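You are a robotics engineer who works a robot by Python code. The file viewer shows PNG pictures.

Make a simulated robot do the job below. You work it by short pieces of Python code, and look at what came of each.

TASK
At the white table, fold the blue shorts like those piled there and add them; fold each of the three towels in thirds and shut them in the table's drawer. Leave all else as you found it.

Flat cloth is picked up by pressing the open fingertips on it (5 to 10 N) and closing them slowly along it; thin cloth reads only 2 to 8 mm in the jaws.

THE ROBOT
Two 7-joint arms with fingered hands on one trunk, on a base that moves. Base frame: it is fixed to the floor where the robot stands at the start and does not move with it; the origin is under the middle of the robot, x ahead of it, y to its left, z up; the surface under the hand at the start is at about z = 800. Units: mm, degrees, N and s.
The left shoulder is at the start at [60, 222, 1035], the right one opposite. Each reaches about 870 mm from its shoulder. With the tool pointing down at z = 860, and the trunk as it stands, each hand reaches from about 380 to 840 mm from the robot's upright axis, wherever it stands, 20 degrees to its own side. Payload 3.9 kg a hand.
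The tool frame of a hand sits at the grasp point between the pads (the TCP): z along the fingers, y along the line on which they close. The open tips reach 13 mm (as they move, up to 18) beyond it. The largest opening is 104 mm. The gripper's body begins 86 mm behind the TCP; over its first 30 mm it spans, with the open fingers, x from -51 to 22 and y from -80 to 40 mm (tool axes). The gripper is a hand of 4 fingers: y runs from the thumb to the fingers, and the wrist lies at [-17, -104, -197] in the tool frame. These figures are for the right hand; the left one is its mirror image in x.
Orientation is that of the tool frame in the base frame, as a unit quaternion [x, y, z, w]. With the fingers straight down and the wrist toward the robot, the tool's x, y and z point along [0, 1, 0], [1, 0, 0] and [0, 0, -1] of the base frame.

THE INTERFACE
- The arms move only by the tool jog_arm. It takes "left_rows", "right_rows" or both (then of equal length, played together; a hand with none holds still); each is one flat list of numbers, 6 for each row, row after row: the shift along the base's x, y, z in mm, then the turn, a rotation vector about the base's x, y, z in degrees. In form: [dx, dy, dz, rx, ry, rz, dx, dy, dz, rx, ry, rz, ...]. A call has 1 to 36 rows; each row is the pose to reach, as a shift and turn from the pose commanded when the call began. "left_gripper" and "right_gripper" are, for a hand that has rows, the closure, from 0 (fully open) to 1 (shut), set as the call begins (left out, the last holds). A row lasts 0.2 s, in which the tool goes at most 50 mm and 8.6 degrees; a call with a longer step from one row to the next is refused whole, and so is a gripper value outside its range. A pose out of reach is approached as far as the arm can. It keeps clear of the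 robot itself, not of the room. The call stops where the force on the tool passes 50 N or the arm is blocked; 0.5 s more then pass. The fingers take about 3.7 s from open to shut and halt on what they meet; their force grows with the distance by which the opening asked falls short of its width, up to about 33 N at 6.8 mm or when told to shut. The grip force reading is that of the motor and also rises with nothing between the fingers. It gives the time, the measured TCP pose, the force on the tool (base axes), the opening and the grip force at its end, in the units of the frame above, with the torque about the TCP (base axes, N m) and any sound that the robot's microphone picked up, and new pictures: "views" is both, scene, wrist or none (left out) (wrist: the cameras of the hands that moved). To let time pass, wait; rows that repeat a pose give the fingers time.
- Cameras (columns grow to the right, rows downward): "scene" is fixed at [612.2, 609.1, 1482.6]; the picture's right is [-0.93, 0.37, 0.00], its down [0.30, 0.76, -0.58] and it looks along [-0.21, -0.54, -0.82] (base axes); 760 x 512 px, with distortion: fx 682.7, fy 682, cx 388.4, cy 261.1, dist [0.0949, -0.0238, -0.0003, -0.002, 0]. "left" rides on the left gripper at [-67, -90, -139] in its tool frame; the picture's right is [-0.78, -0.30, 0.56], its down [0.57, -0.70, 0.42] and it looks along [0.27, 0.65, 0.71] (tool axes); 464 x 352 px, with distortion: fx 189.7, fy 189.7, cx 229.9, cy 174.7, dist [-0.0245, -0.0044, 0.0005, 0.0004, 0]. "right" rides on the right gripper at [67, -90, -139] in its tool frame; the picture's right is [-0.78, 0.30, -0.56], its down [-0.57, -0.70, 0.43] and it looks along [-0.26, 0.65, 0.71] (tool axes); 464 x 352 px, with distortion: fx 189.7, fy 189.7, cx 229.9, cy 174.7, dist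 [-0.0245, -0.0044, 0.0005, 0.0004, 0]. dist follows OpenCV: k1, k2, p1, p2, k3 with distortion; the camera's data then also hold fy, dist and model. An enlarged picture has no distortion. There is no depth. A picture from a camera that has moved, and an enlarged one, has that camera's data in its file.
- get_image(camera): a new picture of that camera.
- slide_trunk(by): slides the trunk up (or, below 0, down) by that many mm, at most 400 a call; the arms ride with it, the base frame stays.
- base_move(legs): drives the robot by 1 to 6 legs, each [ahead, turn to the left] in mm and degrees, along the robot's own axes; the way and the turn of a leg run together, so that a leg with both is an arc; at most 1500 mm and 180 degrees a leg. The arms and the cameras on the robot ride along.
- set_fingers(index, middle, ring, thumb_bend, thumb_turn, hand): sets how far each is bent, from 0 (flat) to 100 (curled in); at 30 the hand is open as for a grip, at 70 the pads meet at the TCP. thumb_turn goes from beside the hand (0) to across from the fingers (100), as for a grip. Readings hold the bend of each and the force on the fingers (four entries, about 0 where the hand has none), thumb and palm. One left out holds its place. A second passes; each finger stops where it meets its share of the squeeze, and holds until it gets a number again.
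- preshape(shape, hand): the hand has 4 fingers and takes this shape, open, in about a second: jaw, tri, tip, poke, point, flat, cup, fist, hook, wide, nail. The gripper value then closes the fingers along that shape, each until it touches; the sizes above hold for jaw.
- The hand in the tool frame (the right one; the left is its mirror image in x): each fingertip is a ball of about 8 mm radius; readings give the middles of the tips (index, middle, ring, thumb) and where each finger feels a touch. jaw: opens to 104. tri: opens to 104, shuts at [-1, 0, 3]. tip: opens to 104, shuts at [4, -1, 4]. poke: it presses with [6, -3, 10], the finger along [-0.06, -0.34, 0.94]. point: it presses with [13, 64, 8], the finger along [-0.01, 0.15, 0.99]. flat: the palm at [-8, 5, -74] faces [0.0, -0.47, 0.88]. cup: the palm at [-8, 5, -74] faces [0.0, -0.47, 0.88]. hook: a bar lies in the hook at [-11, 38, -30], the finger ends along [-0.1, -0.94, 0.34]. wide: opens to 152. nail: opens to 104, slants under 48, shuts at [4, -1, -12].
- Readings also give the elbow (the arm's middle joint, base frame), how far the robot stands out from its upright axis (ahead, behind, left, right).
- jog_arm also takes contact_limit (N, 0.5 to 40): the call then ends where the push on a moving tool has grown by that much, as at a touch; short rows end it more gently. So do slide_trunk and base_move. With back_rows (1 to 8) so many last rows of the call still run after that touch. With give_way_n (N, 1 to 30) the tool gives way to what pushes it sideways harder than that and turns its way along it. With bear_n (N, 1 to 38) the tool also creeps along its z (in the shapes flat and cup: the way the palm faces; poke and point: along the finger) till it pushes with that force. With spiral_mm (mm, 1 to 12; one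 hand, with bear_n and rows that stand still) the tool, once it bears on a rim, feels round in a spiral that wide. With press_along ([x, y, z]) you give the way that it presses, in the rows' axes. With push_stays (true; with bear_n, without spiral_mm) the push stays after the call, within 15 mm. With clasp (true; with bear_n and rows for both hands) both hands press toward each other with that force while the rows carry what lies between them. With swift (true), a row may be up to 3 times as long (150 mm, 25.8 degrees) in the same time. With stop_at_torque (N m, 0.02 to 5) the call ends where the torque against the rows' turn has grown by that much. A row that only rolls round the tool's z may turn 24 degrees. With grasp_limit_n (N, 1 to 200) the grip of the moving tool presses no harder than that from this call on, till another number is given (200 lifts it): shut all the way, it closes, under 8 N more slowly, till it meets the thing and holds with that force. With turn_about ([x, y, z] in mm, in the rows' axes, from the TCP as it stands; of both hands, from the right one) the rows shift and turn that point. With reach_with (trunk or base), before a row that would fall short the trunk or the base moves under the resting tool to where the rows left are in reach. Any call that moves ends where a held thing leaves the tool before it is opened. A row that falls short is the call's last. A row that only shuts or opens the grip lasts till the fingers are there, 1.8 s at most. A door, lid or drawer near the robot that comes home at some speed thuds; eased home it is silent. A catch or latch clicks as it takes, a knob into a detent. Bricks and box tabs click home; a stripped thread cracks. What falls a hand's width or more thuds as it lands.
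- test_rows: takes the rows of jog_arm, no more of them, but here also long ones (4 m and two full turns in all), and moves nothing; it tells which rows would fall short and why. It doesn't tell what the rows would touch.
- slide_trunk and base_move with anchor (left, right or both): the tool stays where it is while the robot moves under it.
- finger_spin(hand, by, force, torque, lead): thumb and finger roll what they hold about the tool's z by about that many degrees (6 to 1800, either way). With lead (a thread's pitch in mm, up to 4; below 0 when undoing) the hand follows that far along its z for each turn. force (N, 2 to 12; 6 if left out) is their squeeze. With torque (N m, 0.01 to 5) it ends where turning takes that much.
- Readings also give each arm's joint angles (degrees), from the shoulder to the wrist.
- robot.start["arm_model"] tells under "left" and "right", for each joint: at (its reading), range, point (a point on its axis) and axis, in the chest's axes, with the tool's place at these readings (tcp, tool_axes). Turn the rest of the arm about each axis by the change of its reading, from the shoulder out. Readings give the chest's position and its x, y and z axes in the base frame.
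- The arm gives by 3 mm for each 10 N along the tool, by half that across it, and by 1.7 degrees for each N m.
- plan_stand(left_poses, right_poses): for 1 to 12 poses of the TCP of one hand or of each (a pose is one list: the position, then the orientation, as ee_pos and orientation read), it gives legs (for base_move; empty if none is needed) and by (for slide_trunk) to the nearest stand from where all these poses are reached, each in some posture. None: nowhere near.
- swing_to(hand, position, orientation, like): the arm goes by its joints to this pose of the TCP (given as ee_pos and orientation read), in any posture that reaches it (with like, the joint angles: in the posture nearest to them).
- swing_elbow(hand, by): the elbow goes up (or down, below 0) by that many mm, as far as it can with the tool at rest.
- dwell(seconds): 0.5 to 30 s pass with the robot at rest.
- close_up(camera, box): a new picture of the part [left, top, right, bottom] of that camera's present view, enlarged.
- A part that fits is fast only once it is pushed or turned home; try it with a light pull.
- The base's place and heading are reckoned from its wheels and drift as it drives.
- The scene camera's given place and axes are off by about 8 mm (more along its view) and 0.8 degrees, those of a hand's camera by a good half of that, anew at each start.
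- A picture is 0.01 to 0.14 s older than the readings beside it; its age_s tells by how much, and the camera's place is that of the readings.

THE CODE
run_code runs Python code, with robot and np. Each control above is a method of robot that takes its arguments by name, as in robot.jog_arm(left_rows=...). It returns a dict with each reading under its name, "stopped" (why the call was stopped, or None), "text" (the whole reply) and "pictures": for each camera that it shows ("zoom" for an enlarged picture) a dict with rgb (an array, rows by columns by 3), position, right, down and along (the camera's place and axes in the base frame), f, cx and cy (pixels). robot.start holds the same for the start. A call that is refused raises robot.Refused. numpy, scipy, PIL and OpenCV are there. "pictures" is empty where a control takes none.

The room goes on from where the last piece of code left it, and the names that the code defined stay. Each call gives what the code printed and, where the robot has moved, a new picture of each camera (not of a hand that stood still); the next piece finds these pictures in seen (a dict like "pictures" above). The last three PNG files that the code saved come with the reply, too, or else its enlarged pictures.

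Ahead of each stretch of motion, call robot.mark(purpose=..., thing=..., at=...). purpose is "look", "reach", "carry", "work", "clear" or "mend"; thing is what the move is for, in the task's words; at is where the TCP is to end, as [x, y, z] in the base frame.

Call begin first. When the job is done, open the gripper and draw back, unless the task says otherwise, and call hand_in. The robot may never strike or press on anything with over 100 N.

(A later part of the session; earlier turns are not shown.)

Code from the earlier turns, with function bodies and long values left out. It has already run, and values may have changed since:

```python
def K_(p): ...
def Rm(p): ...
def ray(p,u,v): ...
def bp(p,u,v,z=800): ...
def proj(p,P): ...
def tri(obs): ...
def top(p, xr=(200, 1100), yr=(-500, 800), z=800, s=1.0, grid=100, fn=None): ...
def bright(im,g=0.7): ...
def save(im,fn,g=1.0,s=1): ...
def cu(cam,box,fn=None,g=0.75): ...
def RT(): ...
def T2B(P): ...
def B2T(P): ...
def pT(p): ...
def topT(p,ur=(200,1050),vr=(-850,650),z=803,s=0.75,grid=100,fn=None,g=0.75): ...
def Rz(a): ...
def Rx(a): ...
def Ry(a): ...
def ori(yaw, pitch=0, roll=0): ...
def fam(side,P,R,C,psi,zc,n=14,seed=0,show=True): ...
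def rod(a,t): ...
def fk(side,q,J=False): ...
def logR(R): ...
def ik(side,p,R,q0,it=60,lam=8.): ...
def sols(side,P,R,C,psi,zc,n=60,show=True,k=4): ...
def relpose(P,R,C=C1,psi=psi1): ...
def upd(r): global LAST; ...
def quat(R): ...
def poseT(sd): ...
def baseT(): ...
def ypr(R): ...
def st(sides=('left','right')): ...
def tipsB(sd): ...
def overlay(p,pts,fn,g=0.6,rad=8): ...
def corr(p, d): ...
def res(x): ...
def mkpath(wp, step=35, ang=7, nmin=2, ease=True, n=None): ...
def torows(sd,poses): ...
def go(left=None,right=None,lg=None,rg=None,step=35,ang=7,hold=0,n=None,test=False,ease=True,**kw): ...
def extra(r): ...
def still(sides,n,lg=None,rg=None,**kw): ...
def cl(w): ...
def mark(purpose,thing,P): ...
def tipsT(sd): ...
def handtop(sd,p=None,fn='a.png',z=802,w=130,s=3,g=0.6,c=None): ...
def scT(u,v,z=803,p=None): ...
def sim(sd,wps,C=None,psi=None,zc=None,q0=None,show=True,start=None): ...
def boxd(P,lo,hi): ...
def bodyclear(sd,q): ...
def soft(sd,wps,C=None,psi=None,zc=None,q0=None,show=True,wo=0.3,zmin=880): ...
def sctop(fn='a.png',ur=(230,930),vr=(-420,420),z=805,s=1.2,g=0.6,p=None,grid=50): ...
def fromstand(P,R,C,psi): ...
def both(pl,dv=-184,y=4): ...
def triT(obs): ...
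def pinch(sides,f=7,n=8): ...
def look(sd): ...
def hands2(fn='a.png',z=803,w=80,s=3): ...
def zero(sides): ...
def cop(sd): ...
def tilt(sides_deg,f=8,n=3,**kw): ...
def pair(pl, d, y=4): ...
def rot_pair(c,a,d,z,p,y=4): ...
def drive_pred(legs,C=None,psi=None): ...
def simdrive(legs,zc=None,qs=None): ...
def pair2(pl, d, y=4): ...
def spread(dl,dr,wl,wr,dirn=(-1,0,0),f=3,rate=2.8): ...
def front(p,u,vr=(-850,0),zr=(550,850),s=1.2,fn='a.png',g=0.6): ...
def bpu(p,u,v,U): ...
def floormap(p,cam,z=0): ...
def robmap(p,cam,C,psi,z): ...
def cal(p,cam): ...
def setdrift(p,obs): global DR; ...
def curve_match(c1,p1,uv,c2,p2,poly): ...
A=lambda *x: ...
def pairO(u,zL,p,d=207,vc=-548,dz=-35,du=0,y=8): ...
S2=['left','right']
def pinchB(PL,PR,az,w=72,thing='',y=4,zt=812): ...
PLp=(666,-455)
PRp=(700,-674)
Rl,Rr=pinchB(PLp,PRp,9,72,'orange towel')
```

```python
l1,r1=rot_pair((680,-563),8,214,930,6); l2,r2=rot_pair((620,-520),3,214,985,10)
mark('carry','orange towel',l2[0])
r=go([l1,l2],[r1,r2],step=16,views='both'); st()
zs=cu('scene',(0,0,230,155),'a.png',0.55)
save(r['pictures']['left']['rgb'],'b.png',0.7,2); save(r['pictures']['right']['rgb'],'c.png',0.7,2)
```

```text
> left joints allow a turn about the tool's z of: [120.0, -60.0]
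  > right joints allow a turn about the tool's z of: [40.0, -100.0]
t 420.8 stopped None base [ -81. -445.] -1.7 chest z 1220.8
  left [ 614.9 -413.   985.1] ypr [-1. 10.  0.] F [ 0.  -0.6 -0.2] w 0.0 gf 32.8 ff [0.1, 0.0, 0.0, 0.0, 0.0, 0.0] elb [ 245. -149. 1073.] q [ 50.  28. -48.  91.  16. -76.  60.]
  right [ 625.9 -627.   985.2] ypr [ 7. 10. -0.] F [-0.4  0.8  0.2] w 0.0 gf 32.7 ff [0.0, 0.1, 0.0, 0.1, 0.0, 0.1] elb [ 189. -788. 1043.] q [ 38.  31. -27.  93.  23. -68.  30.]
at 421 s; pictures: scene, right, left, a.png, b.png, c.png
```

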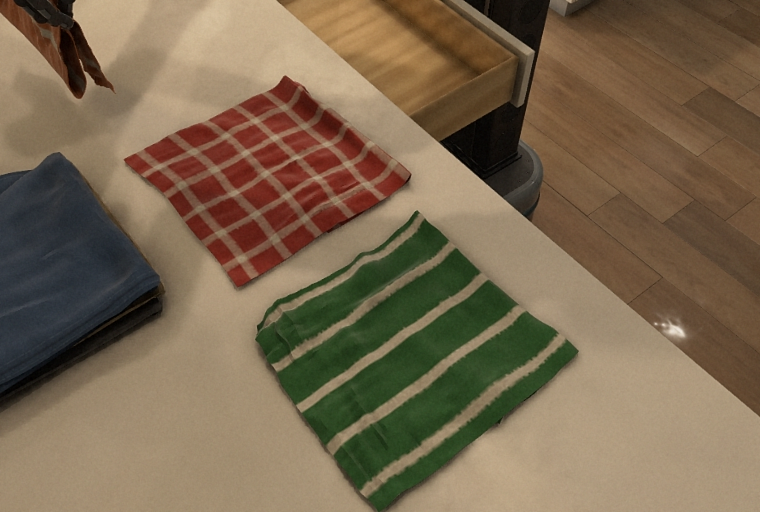

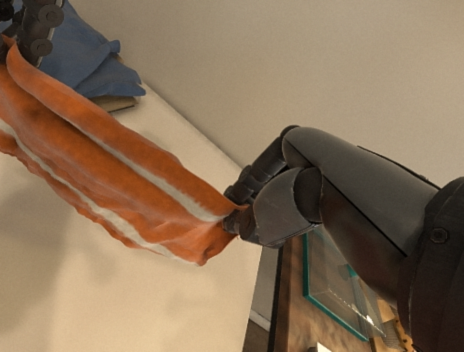

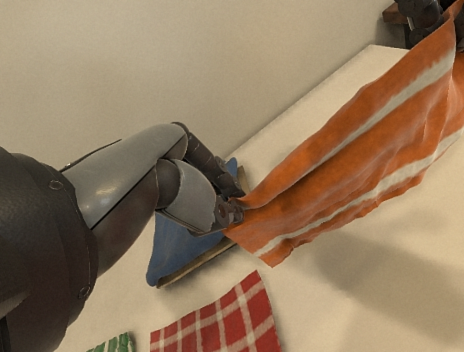

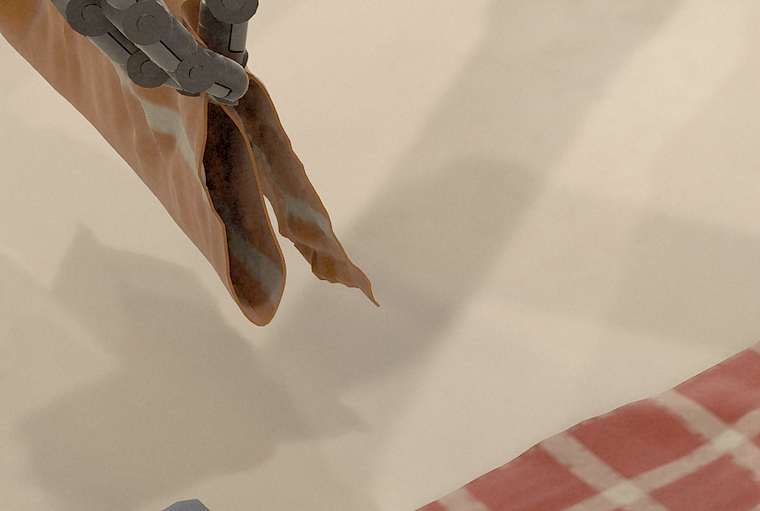

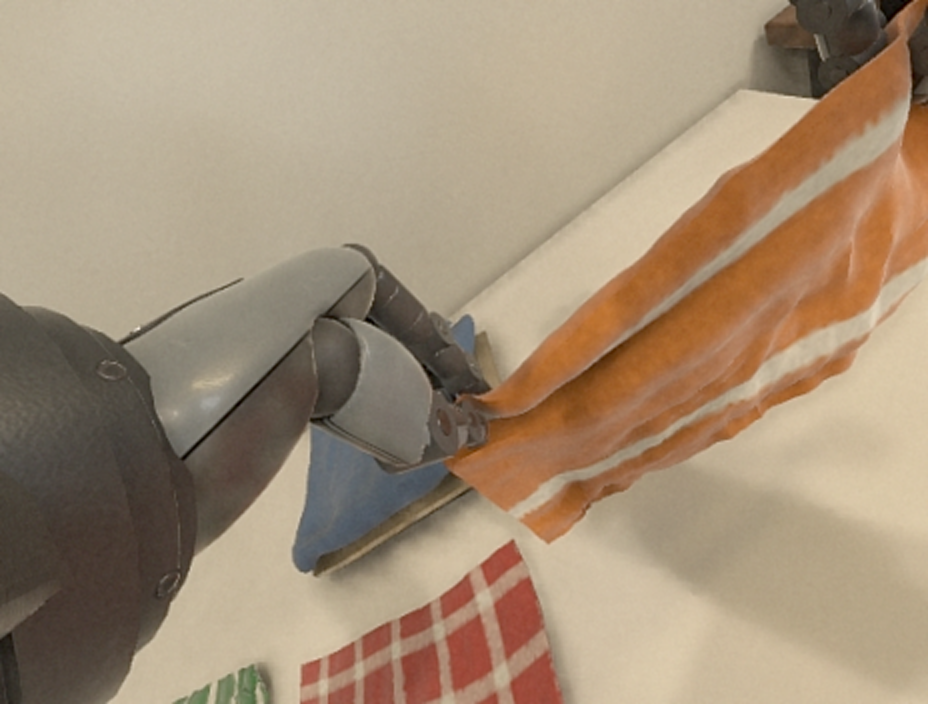

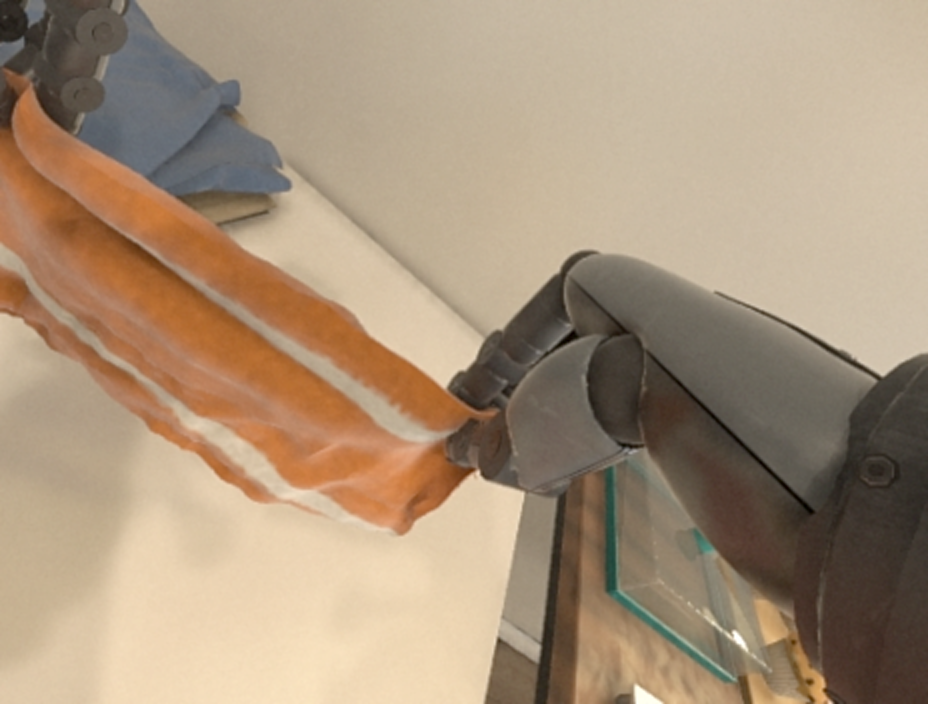

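```python
def bpv(p,u,v,V):
    p=pT(p); r=ray(p,u,v); o=p['position']; return o+r*(V-o[1])/r[1]
S=cal(zs,'scene')
for V in (-388,-398): print(V,bpv(S,378,305,V).round(),bpv(S,262,324,V).round())
pl_=r['pictures']['left']; pr_=r['pictures']['right']
print(triT([('left',pl_,548/2,542/2),('scene',zs,378,305)]), triT([('left',pl_,515/2,515/2),('scene',zs,327,228)]))
print(drive_pred([(-275,1.7)]))
W=[rot_pair((300,-470),0,214,975,22),rot_pair((232,-452),0,214,930,32),rot_pair((234,-452),0,214,815,34),rot_pair((175,-452),0,214,765,28),rot_pair((100,-452),0,214,702,15)]
C=A(-356,-441)
q=sim('left',[w[0] for w in W],C=C,psi=0); print(bodyclear('left',q).min()); q=sim('right',[w[1] for w in W],C=C,psi=0); print(bodyclear('right',q).min())
```

```text
-388 [ 592. -388.  861.] [ 638. -388.  875.]
-398 [ 590. -398.  853.] [ 637. -398.  868.]
(array([ 595., -382.,  866.]), array([1.1, 1.1])) (array([ 601., -385.,  907.]), array([0.4, 0.4]))
(array([-356., -441.]), np.float64(0.0))
left [ 300. -363.  975.] [-4. 22.  0.] [ 36.  38. -49. 106.   2. -65.  64.] err 0 0 elb [ -94.  -79. 1045.] wr(rob) [ 487.  107. -103.]
left [ 232. -345.  930.] [-4. 32.  0.] [ 19.  42. -51. 114. -25. -57.  76.] err 0 0 elb [-175.  -47. 1012.] wr(rob) [ 397.  126. -179.]
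left [ 234. -345.  815.] [-4. 34. -0.] [ 14.  35. -54.  93. -47. -44.  94.] err 0 0 elb [-198.  -74.  983.] wr(rob) [ 395.  126. -301.]
left [ 175. -345.  765.] [-4. 28. -0.] [  8.  36. -57.  95. -47. -45.  95.] err 0 0 elb [-230.  -68.  978.] wr(rob) [ 348.  126. -331.]
left [ 100. -345.  702.] [-4. 15.  0.] [  3.  37. -61.  98. -38. -48.  88.] err 0 0 elb [-256.  -65.  976.] wr(rob) [ 306.  123. -356.]
151.81044317788005
right [ 300. -577.  975.] [ 4. 22.  0.] [ 23.  29. -31. 108.   0. -63.  44.] err 0 0 elb [-142. -781.  994.] wr(rob) [ 487. -165. -103.]
right [ 232. -559.  930.] [ 4. 32.  0.] [  5.  27. -35. 114. -26. -50.  54.] err 0 0 elb [-235. -779.  958.] wr(rob) [ 397. -148. -179.]
right [ 234. -559.  815.] [ 4. 34.  0.] [ -2.  18. -32.  93. -50. -29.  71.] err 0 0 elb [-269. -740.  941.] wr(rob) [ 395. -148. -301.]
right [ 175. -559.  765.] [ 4. 28.  0.] [ -9.  19. -35.  95. -51. -30.  72.] err 0 0 elb [-310. -743.  942.] wr(rob) [ 348. -148. -331.]
right [ 100. -559.  702.] [ 4. 15.  0.] [-14.  23. -41.  98. -40. -37.  65.] err 0 0 elb [-337. -756.  950.] wr(rob) [ 306. -145. -356.]
139.7533749659276
at 421 s; pictures: none, as the robot has not moved
```

```python
mark('carry','orange towel',A(100,-345,700))
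r=upd(robot.base_move(legs=[[-280,1.7]])); extra(r); st()
W=[rot_pair((270,-470),0,214,975,13),rot_pair((212,-452),0,214,940,14),rot_pair((212,-452),0,214,890,16),rot_pair((226,-452),0,214,845,23),rot_pair((230,-452),0,214,808,28)]
r=go([w[0] for w in W],[w[1] for w in W],step=20,views='both'); st()
zs=cu('scene',(270,0,550,160),'a.png',0.7)
```

```text
t 423.4 stopped None base [-354. -440.] 0.1 chest z 1220.6
  left [ 338.3 -386.4  985. ] ypr [ 1. 10.  0.] F [ 0.1 -0.7 -0.4] w 0.0 gf 32.9 ff [0.0, 0.0, 0.0, 0.0, 0.1, 0.0] elb [ -40. -135. 1073.] q [ 50.  28. -48.  91.  16. -76.  60.]
  right [ 355.8 -599.3  984.9] ypr [ 9. 10. -0.] F [-0.2  0.5 -0.1] w 0.0 gf 32.7 ff [0.1, 0.1, 0.0, 0.1, 0.0, 0.0] elb [ -75. -776. 1043.] q [ 38.  31. -27.  93.  24. -69.  30.]
  > left joints allow a turn about the tool's z of: [360.0, -70.0]
  > right joints allow a turn about the tool's z of: [60.0, -350.0]
t 427.3 stopped None base [-355. -440.] 0.1 chest z 1220.7
  left [ 229.4 -346.9  808.8] ypr [-4. 28. -0.] F [ 0.2 -3.7  0.1] w 0.0 gf 32.9 ff [0.0, 0.1, 0.0, 0.0, 0.1, 0.0] elb [-195.  -75.  984.] q [ 15.  35. -54.  96. -36. -46.  85.]
  right [ 229.2 -556.7  809.6] ypr [ 4. 28.  0.] F [-0.1  3.9 -0.3] w 0.0 gf 33.3 ff [0.1, 0.0, 0.0, 0.0, 0.0, 0.1] elb [-251. -761.  949.] q [  2.  23. -37.  96. -37. -37.  66.]
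at 427 s; pictures: scene, right, left, a.png
```

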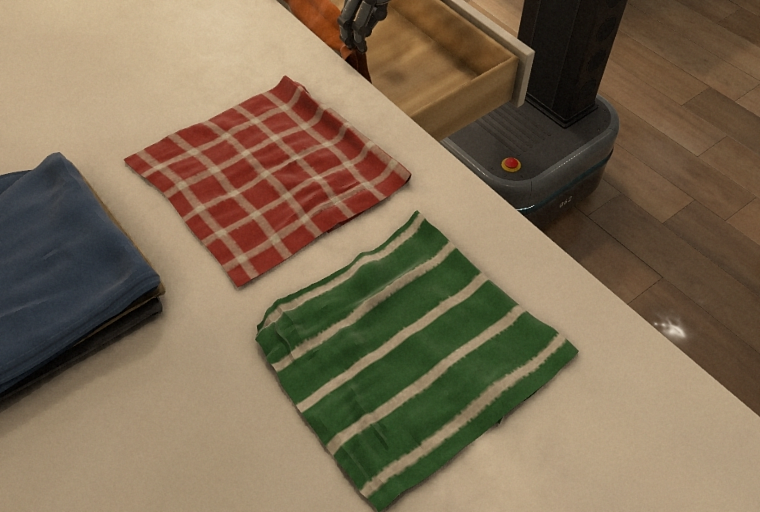

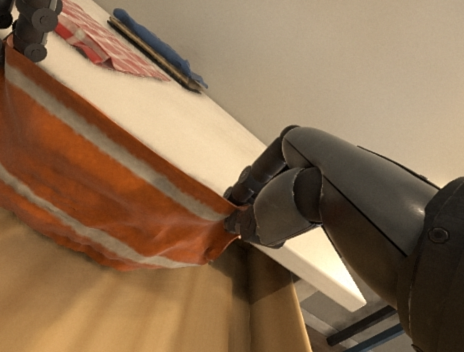

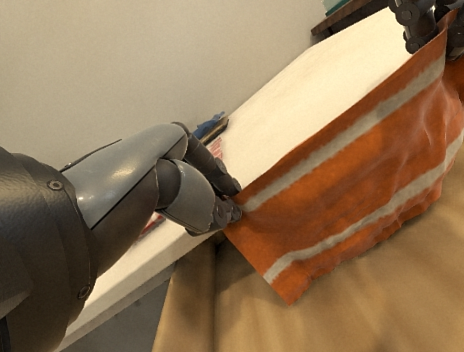

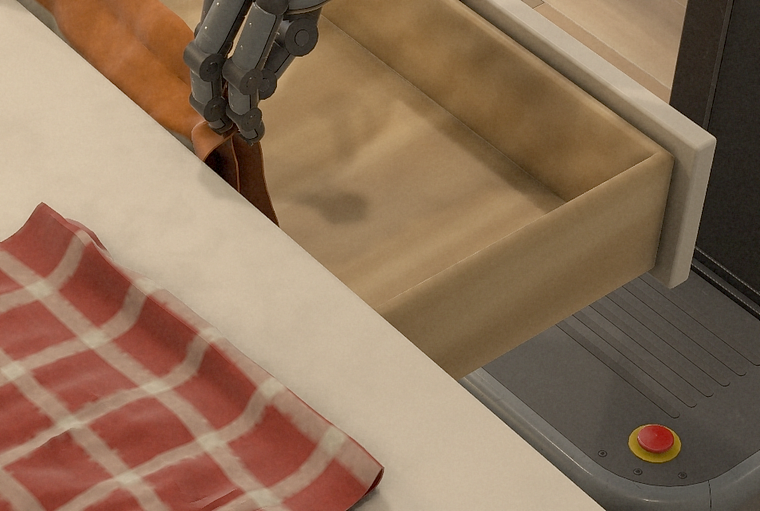

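```python
W=[rot_pair((205,-452),0,207,788,27),rot_pair((155,-452),0,207,745,22),rot_pair((97,-452),0,208,700,15)]
mark('carry','orange towel',W[-1][0][0])
r=go([w[0] for w in W],[w[1] for w in W],step=15,views='both'); st()
zs=cu('scene',(270,0,550,160),'a.png',0.7)
save(r['pictures']['left']['rgb'],'b.png',0.7,2); save(r['pictures']['right']['rgb'],'c.png',0.7,2)
```

```text
> left joints allow a turn about the tool's z of: [360.0, -60.0]
  > right joints allow a turn about the tool's z of: [50.0, -350.0]
t 430.5 stopped None base [-354. -440.] 0.1 chest z 1220.8
  left [  96.5 -347.9  700.6] ypr [-4. 15. -0.] F [ 0.5 -3.3  0.6] w 0.0 gf 32.9 ff [0.1, 0.0, 0.0, 0.0, 0.1, 0.1] elb [-263.  -70.  972.] q [  2.  36. -61.  97. -39. -48.  88.]
  right [  96.8 -557.1  699.1] ypr [ 4. 15. -0.] F [-0.2  3.4  0.2] w 0.0 gf 33.4 ff [0.0, 0.0, 0.0, 0.1, 0.0, 0.0] elb [-333. -765.  952.] q [-13.  24. -42.  98. -41. -37.  69.]
at 431 s; pictures: scene, right, left, a.png, b.png, c.png
```

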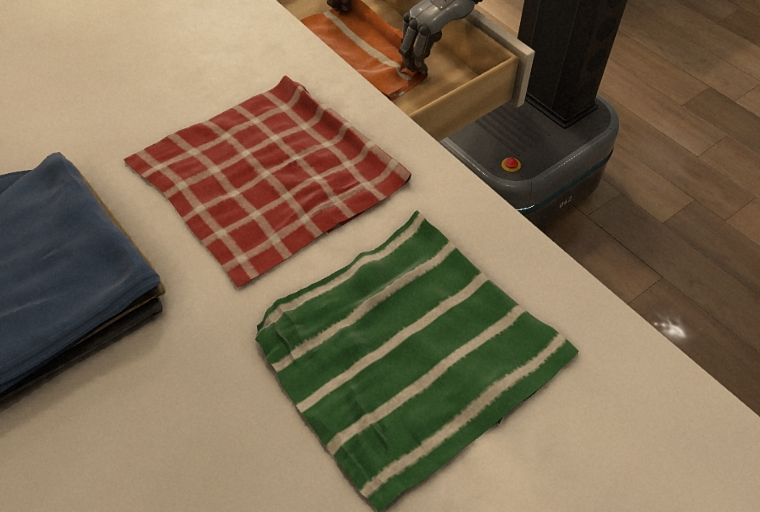

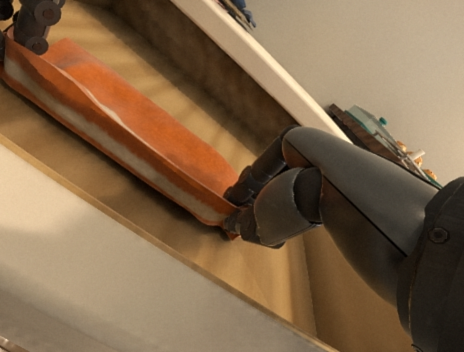

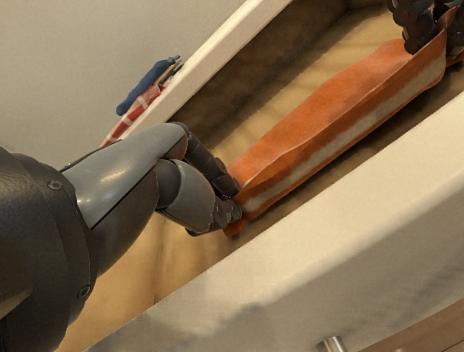

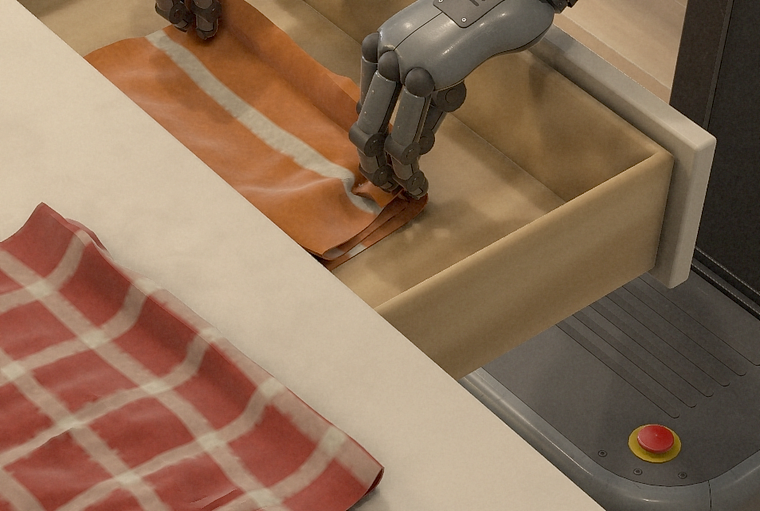

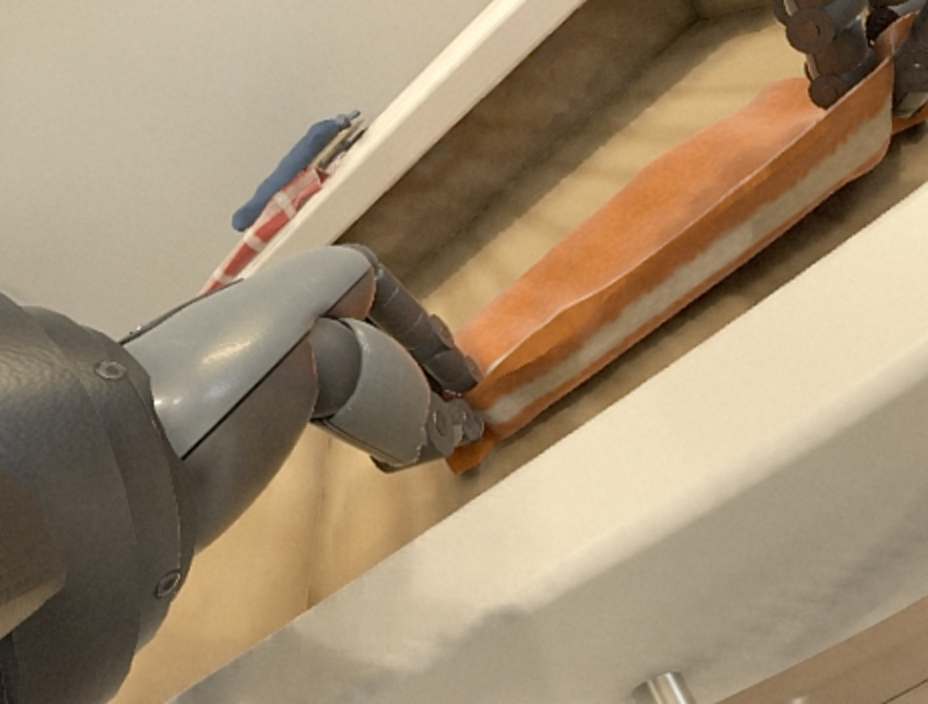

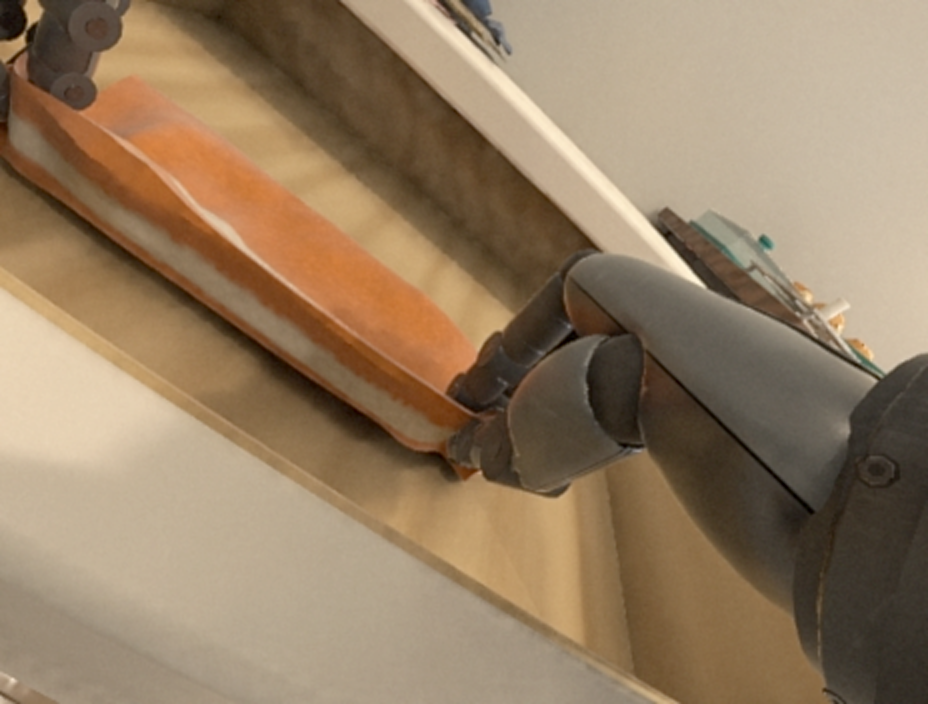

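```python
def release_drawer(u,z,vc,d,thing,az=0,du=36):
    l,r_=rot_pair((u-3,vc),az,d,z-2,14); mark('clear',thing,l[0]+A(-30,0,150))
    go([l],[r_],n=2,views='none'); st()
    still(S2,2,lg=cl(18),rg=cl(18))
    W=[rot_pair((u-du*0.6,vc),az,d+2,z-1,8),rot_pair((u-du,vc),az,d+4,z+6,4)]
    r=go([w[0] for w in W],[w[1] for w in W],step=8,contact_limit=8,views='none'); st()
    if r['stopped']: return r
    W=[rot_pair((u-du+2,vc),az,d+20,z+50,4),rot_pair((u-du+25,vc),az,d+50,z+170,6)]
    r=go([w[0] for w in W],[w[1] for w in W],step=30,views='both'); st(); return r
r=release_drawer(97,700,-452,202,'orange towel')
zs=cu('scene',(270,0,550,160),'a.png',0.7)
pl_=r['pictures']['left']; pr_=r['pictures']['right']
topT(cal(pl_,'left'),(-20,330),(-720,-190),680,1.6,50,'b.png',0.7); topT(cal(pr_,'right'),(-20,330),(-720,-190),680,1.6,50,'c.png',0.7)
```

```text
> left joints allow a turn about the tool's z of: [360.0, -50.0]
  > right joints allow a turn about the tool's z of: [50.0, -350.0]
t 431.4 stopped None base [-355. -440.] 0.1 chest z 1220.8
  left [  94.3 -348.6  697.3] ypr [-4. 14.  0.] F [0.3 0.  0.9] w 0.0 gf 33.3 ff [0.0, 0.0, 0.0, 0.1, 0.1, 0.0] elb [-261.  -71.  971.] q [  2.  36. -61.  98. -37. -49.  86.]
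  right [  94.3 -554.1  697.9] ypr [ 4. 14. -0.] F [-0.1  0.4  0.4] w 0.0 gf 32.8 ff [0.1, 0.0, 0.0, 0.1, 0.0, 0.0] elb [-330. -765.  952.] q [-12.  24. -43.  98. -39. -39.  67.]
  > left joints allow a turn about the tool's z of: [360.0, -50.0]
  > right joints allow a turn about the tool's z of: [50.0, -350.0]
  > left joints allow a turn about the tool's z of: [360.0, -50.0]
  > right joints allow a turn about the tool's z of: [50.0, -80.0]
t 434.5 stopped None base [-355. -440.] 0.1 chest z 1220.8
  left [  61.5 -348.6  705.6] ypr [-4.  4. -0.] F [ 0.4 -0.2  0. ] w 19.5 gf 0.1 ff [0.1, 0.1, 0.1, 0.0, 0.0, 0.0] elb [-263.  -60.  978.] q [  2.  38. -62. 106. -22. -56.  76.]
  right [  60.6 -554.8  705.7] ypr [4. 4. 0.] F [ 0.   0.  -0.2] w 17.9 gf 0.0 ff [0.1, 0.0, 0.0, 0.0, 0.0, 0.0] elb [-330. -782.  959.] q [-12.  28. -46. 107. -24. -50.  58.]
  > left joints allow a turn about the tool's z of: [270.0, -80.0]
  > right joints allow a turn about the tool's z of: [80.0, -300.0]
t 436.5 stopped None base [-355. -440.] 0.1 chest z 1221.2
  left [  85.5 -326.1  870.6] ypr [-4.  6. -0.] F [ 0.1 -0.   0. ] w 19.5 gf 0.1 ff [0.0, 0.1, 0.0, 0.1, 0.0, 0.0] elb [-234.  -18. 1016.] q [  8.  48. -52. 133.  -5. -75.  66.]
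  right [  86.3 -578.3  870.5] ypr [4. 5. 0.] F [ 0.1 -0.1 -0.1] w 17.9 gf 0.1 ff [0.1, 0.1, 0.1, 0.0, 0.0, 0.0] elb [-296. -817.  974.] q [ -7.  36. -38. 133.  -7. -73.  47.]
at 437 s; pictures: scene, right, left, a.png, b.png, c.png
```

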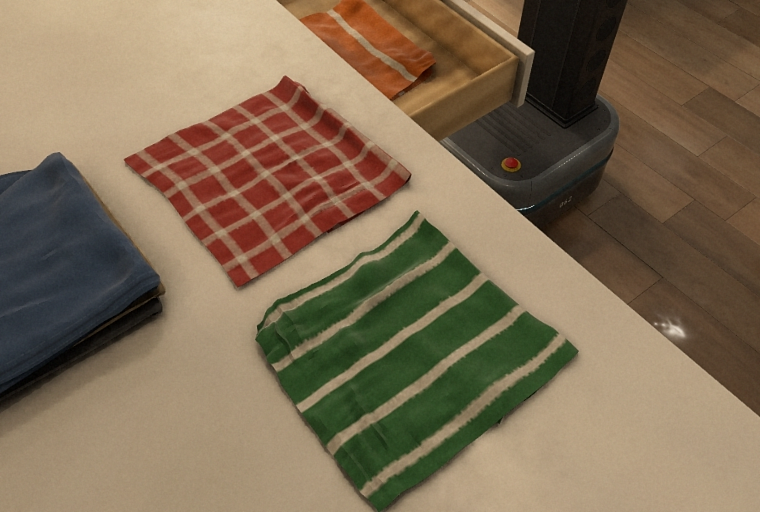

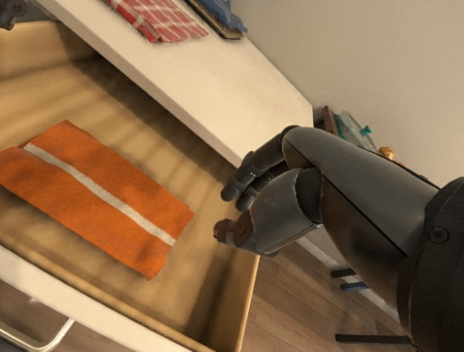

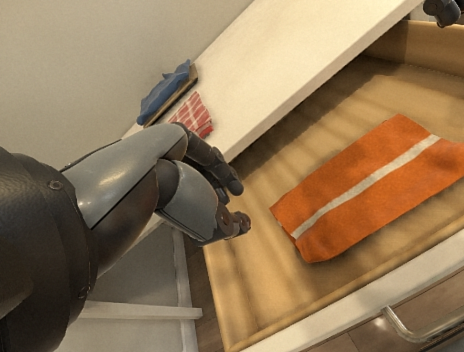

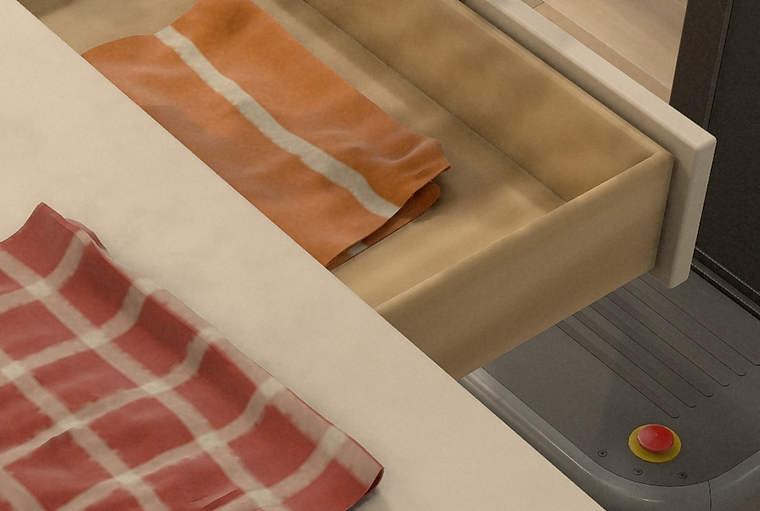

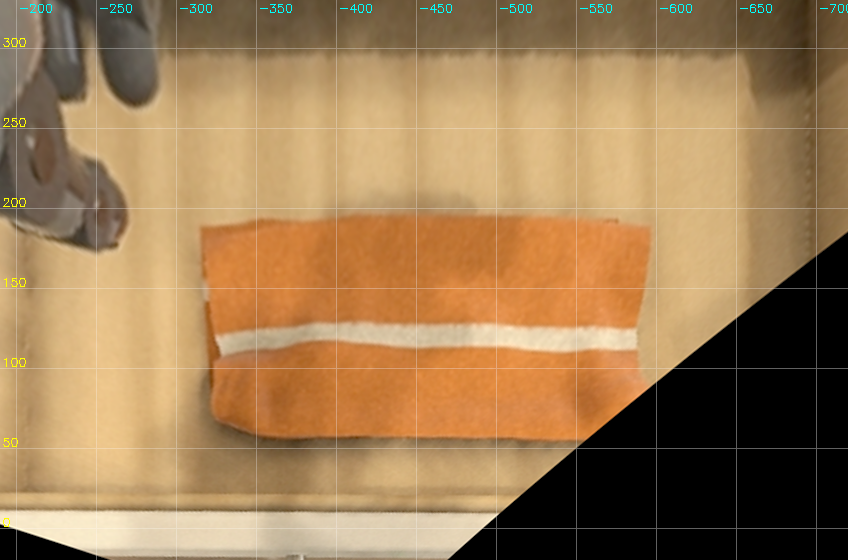

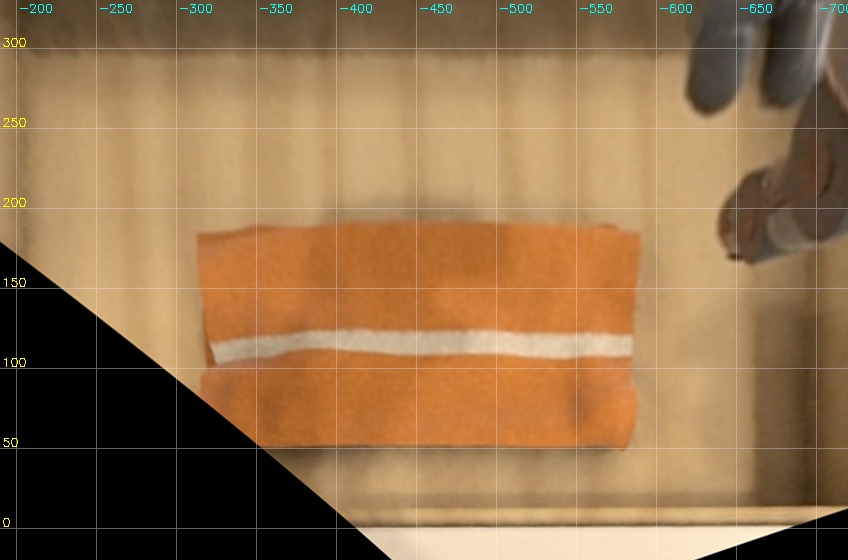

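```python
z1=cu('scene',(370,35,450,105),'a.png',0.7)
for nm,l,r_ in [('far left',(269,208),(66,119)),('far right',(400,113),(194,212)),('stripe L',(292,237),(25,147)),('stripe R',(435,137),(174,243))]:
    print(nm,triT([('left',pl_,*l),('right',pr_,*r_)]))
S=cal(zs,'scene'); print('near-left top',bpv(S,451,166,-321).round(),'bottom',bpv(S,436,200,-320).round(),'stripe',bpv(S,394,213,-324).round())
sctop('b.png',(300,700),(-400,300),805,1.5)
z2=cu('scene',(290,150,430,260),'c.png',0.6)
```

```text
far left (array([ 180., -318.,  689.]), array([1.2, 1.2]))
far right (array([ 173., -584.,  700.]), array([0.3, 0.3]))
stripe L (array([ 109., -326.,  682.]), array([3.5, 3.5]))
stripe R (array([ 116., -586.,  678.]), array([1.3, 1.3]))
near-left top [  65. -321.  704.] bottom [  77. -320.  683.] stripe [ 110. -324.  686.]
at 437 s; pictures: a.png, b.png, c.png
```

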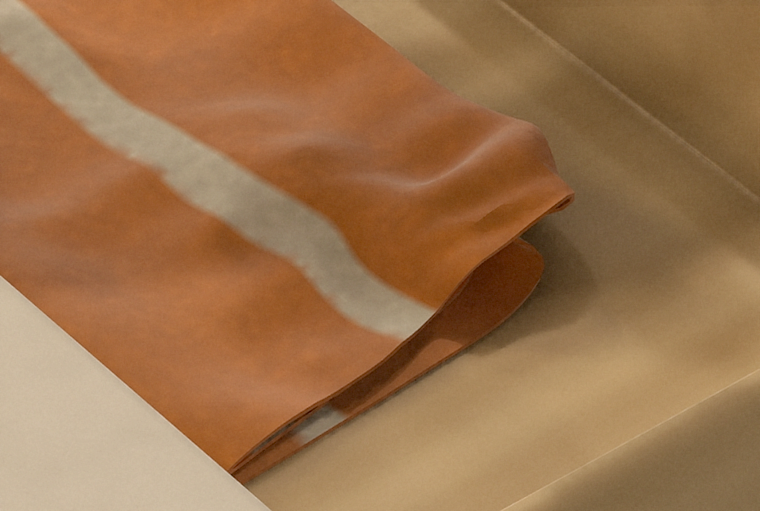

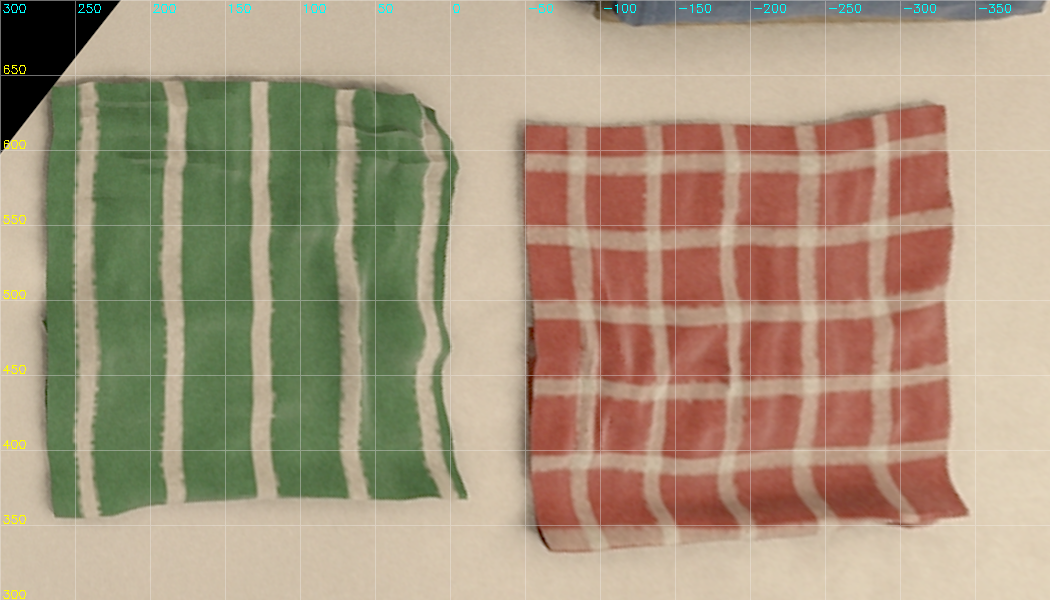

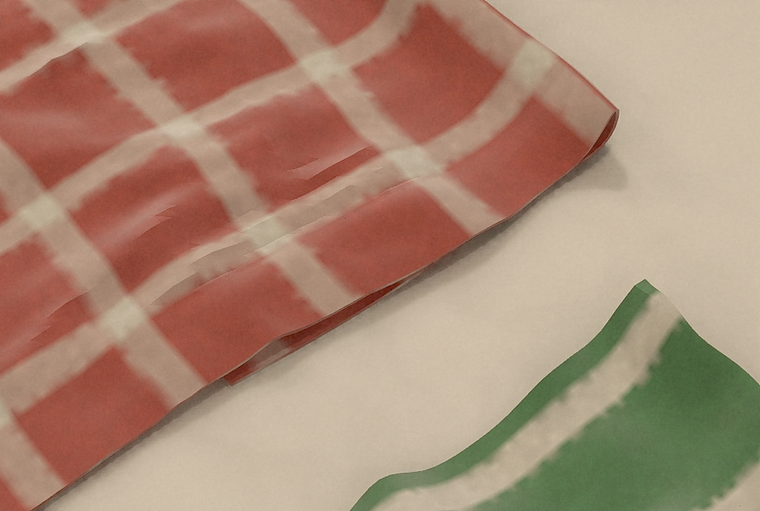

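```python
for legs in ([(245,0)],[(250,12)]):
    C,ps=drive_pred(legs); print('==',legs,C,ps)
    l0,r0=rot_pair((200,-260),3,237,900,6)
    ql=sim('left',[l0]); qr=sim('right',[r0]); print(bodyclear('right',qr).min())
    ql=sim('left',[(A(479,-73,815),ori(-1,0)),(A(470,-80,985),ori(-1,8))],C=C,psi=ps,q0=ql); qr=sim('right',[(A(492,-310,815),ori(8,0)),(A(480,-310,985),ori(8,8))],C=C,psi=ps,q0=qr); print(bodyclear('right',qr).min())
```

```text
== [(245, 0)] [-110. -440.] 0.1
left [ 193.8 -141.7  900. ] [-1.  6.  0.] [  7.  69. -29. 121.  26. -53.  54.] err 0 0 elb [-236.   46. 1107.] wr(rob) [ 425.  316. -137.]
right [ 206.2 -378.3  900. ] [7. 6. 0.] [ 28.   7. -49.  98.  -7. -81.  52.] err 0 0 elb [-124. -664.  975.] wr(rob) [ 439.   29. -137.]
102.36976106159824
left [479. -73. 815.] [-1. -0.  0.] [ 15.  64. -37.  98.  38. -43.  40.] err 0 0 elb [  44.   30. 1091.] wr(rob) [ 486.  385. -210.]
left [470. -80. 985.] [-1.  8.  0.] [ 10.  82. -21. 119.  46. -48.  47.] err 0 0 elb [  12.   66. 1177.] wr(rob) [450. 378. -56.]
right [ 492. -310.  815.] [ 8. -0.  0.] [ 40.  -4. -51.  64.  -2. -67.  56.] err 0 0 elb [ 154. -595. 1008.] wr(rob) [ 501.   98. -210.]
right [ 480. -310.  985.] [8. 8. 0.] [ 43.  -2. -46.  88.  -4. -86.  52.] err 0 0 elb [ 171. -603. 1020.] wr(rob) [463.  94. -56.]
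95.81088049677854
== [(250, 12)] [-106. -413.] 12.1
left [ 193.8 -141.7  900. ] [-1.  6.  0.] [  7.  69. -29. 121.  26. -53.  54.] err 0 0 elb [-236.   46. 1107.] wr(rob) [ 425.  316. -137.]
right [ 206.2 -378.3  900. ] [7. 6. 0.] [ 28.   7. -49.  98.  -7. -81.  52.] err 0 0 elb [-124. -664.  975.] wr(rob) [ 439.   29. -137.]
102.36976106159824
left [479. -73. 815.] [-1. -0.  0.] [ 32.  47. -48.  91.  34. -49.  36.] err 0 0 elb [  38.   32. 1058.] wr(rob) [ 545.  250. -210.]
left [470. -80. 985.] [-1.  8.  0.] [ 33.  59. -37. 113.  40. -60.  41.] err 0 0 elb [  19.   71. 1109.] wr(rob) [510. 251. -56.]
right [ 492. -310.  815.] [ 8. -0.  0.] [ 27.  11. -43.  85.  -4. -73.  56.] err 0 0 elb [ 167. -604.  974.] wr(rob) [ 501.  -34. -210.]
right [ 480. -310.  985.] [8. 8. 0.] [ 32.  11. -39. 105.  -5. -93.  51.] err 0 0 elb [ 193. -599.  991.] wr(rob) [463. -30. -56.]
121.86812790058772
at 437 s; pictures: none, as the robot has not moved
```

```python
def predrive(pose,legs):
    C0,p0=baseT(); C1,p1=drive_pred(legs); P,R=pose
    Rr=Rz(p0-p1); return (Rr@(P-A(*C1,0))+A(*C0,0),Rr@R)
legs=[(245,8)]
l,r_=rot_pair((455,-192),3,237,890,5)
l0=predrive(l,legs); r0=predrive(r_,legs); print(l0[0].round(),r0[0].round())
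mark('reach','red towel',A(479,-73,816))
r=go([l0],[r0],lg=cl(70),rg=cl(70),views='none')
r=upd(robot.base_move(legs=[list(legs[0])])); extra(r); st()
pl_=look('left'); pr_=look('right')
z2=cu('scene',(130,40,430,260),None); overlay(cal(z2,'scene'),list(tipsB('left'))+list(tipsB('right')),'a.png',0.6)
topT(cal(pr_,'right'),(300,680),(-400,0),804,1.8,50,'b.png',0.7); topT(cal(pl_,'left'),(300,680),(-400,0),804,1.8,50,'c.png',0.7)
```

```text
[ 247. -173.  890.] [ 227. -409.  890.]
  > left joints allow a turn about the tool's z of: [200.0, -70.0]
  > right joints allow a turn about the tool's z of: [60.0, -170.0]
t 440.9 stopped None base [-116. -423.] 8.8 chest z 1221.0
  left [446.5 -71.2 888.7] ypr [-0.  5. -0.] F [ 0.3 -0.2 -0.4] w 69.4 gf 0.1 ff [0.1, 0.0, 0.0, 0.1, 0.0, 0.0] elb [  -7.   60. 1092.] q [ 21.  62. -38. 110.  34. -51.  43.]
  right [ 459.5 -307.4  888.9] ypr [7. 5. 0.] F [-0.4  0.   0.1] w 69.4 gf 0.1 ff [0.1, 0.1, 0.0, 0.0, 0.0, 0.0] elb [ 170. -630.  988.] q [ 32.  13. -51.  95.  -4. -82.  62.]
at 441 s; pictures: scene, right, left, a.png, b.png, c.png
```

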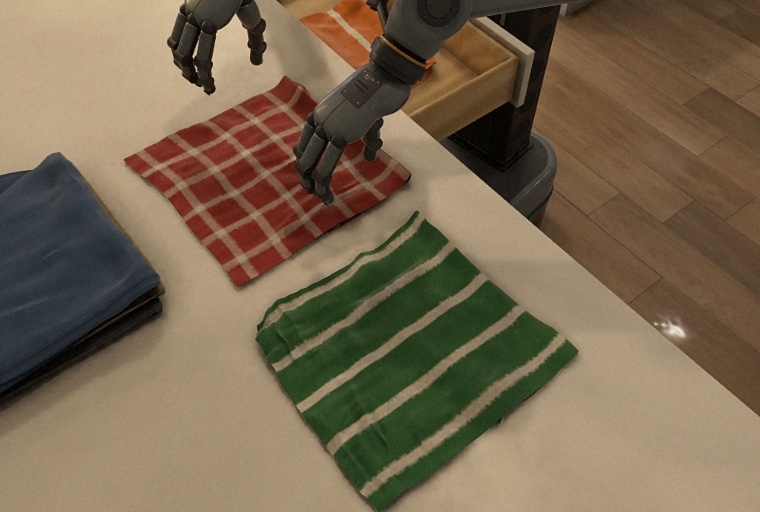

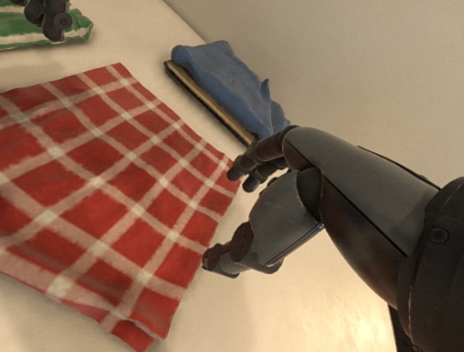

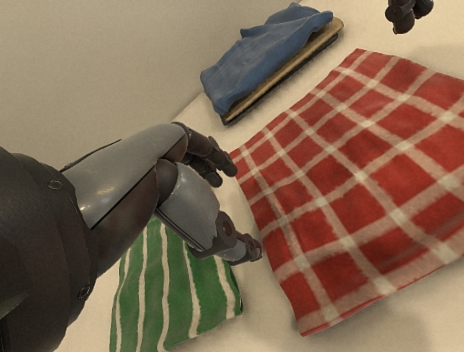

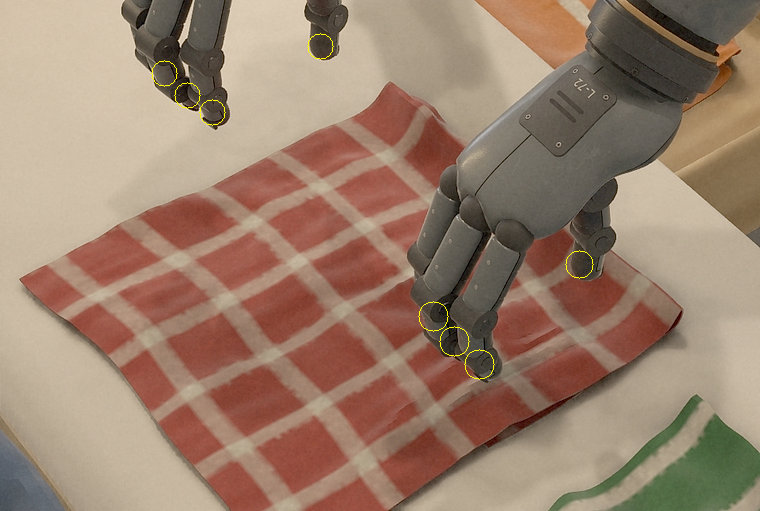

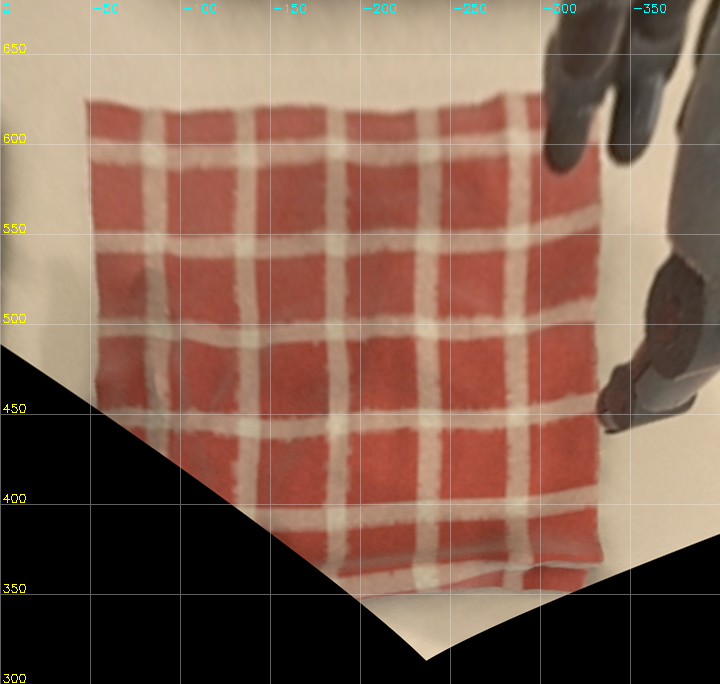

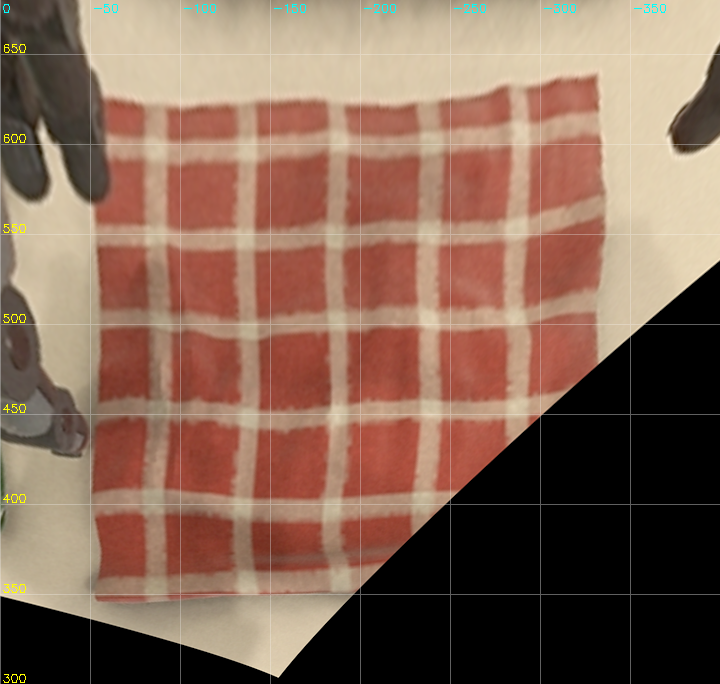

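```python
PLp=(479,-75); PRp=(487,-309)
Rl=ori(-2,0); Rr=ori(6,0)
mark('reach','red towel',A(*PLp,816))
r=go([(A(*PLp,850),Rl),(A(*PLp,830),Rl)],[(A(*PRp,850),Rr),(A(*PRp,830),Rr)],step=25,views='none')
r=go([(A(*PLp,816),Rl)],[(A(*PRp,816),Rr)],step=5,contact_limit=5,views='none'); st()
mark('work','red towel',A(*PLp,814))
still(S2,4,bear_n=8); st()
still(S2,12,lg=1,rg=1,bear_n=8,views='both'); st()
z2=cu('scene',(130,40,430,260),'a.png',0.6)
```

```text
> left joints allow a turn about the tool's z of: [90.0, -60.0]
  > right joints allow a turn about the tool's z of: [60.0, -120.0]
  > left joints allow a turn about the tool's z of: [90.0, -60.0]
  > right joints allow a turn about the tool's z of: [60.0, -110.0]
t 443.8 stopped None base [-116. -423.] 8.7 chest z 1221.1
  left [478.5 -74.6 816.2] ypr [-2. -0. -0.] F [ 0.  -0.3  0.4] w 69.4 gf 0.1 ff [0.0, 0.0, 0.1, 0.1, 0.0, 0.1] elb [  39.   28. 1066.] q [ 28.  52. -45.  92.  37. -48.  35.]
  right [ 486.1 -309.   815.8] ypr [6. 0. 0.] F [-0.3  0.2  0. ] w 69.4 gf 0.0 ff [0.0, 0.0, 0.1, 0.1, 0.0, 0.1] elb [ 183. -621.  999.] q [ 36.  12. -53.  80.   2. -73.  65.]
  > left joints allow a turn about the tool's z of: [90.0, -60.0]
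  > right joints allow a turn about the tool's z of: [60.0, -110.0]
t 445.0 stopped None base [-116. -423.] 8.7 chest z 1221.1
  left [479.1 -75.1 815. ] ypr [-2.  0.  0.] F [0.2 0.5 8.2] w 69.1 gf 0.1 ff [0.0, 0.0, 0.1, 0.0, 0.0, 0.0] elb [  39.   27. 1064.] q [ 29.  51. -46.  91.  36. -48.  35.]
  right [ 486.3 -309.1  811.8] ypr [6. 0. 0.] F [ 0.  -0.3  8.1] w 69.1 gf 0.0 ff [0.1, 0.0, 0.0, 0.0, 0.1, 0.0] elb [ 182. -620.  998.] q [ 36.  12. -54.  79.   2. -72.  65.]
  > left joints allow a turn about the tool's z of: [90.0, -60.0]
  > right joints allow a turn about the tool's z of: [60.0, -110.0]
t 450.7 stopped None base [-116. -423.] 8.7 chest z 1221.0
  left [479.1 -76.6 815.9] ypr [-2.  0. -0.] F [ 1.2 -2.4  7.3] w 0.0 gf 33.4 ff [0.1, 0.1, 0.1, 0.0, 0.0, 0.1] elb [  39.   27. 1064.] q [ 29.  51. -45.  92.  36. -48.  35.]
  right [ 485.9 -308.   812.4] ypr [6. 0. 0.] F [-0.5  0.8  7.9] w 0.0 gf 33.3 ff [0.1, 0.0, 0.1, 0.0, 0.1, 0.0] elb [ 183. -619.  998.] q [ 36.  12. -54.  79.   2. -72.  65.]
at 451 s; pictures: scene, right, left, a.png
```

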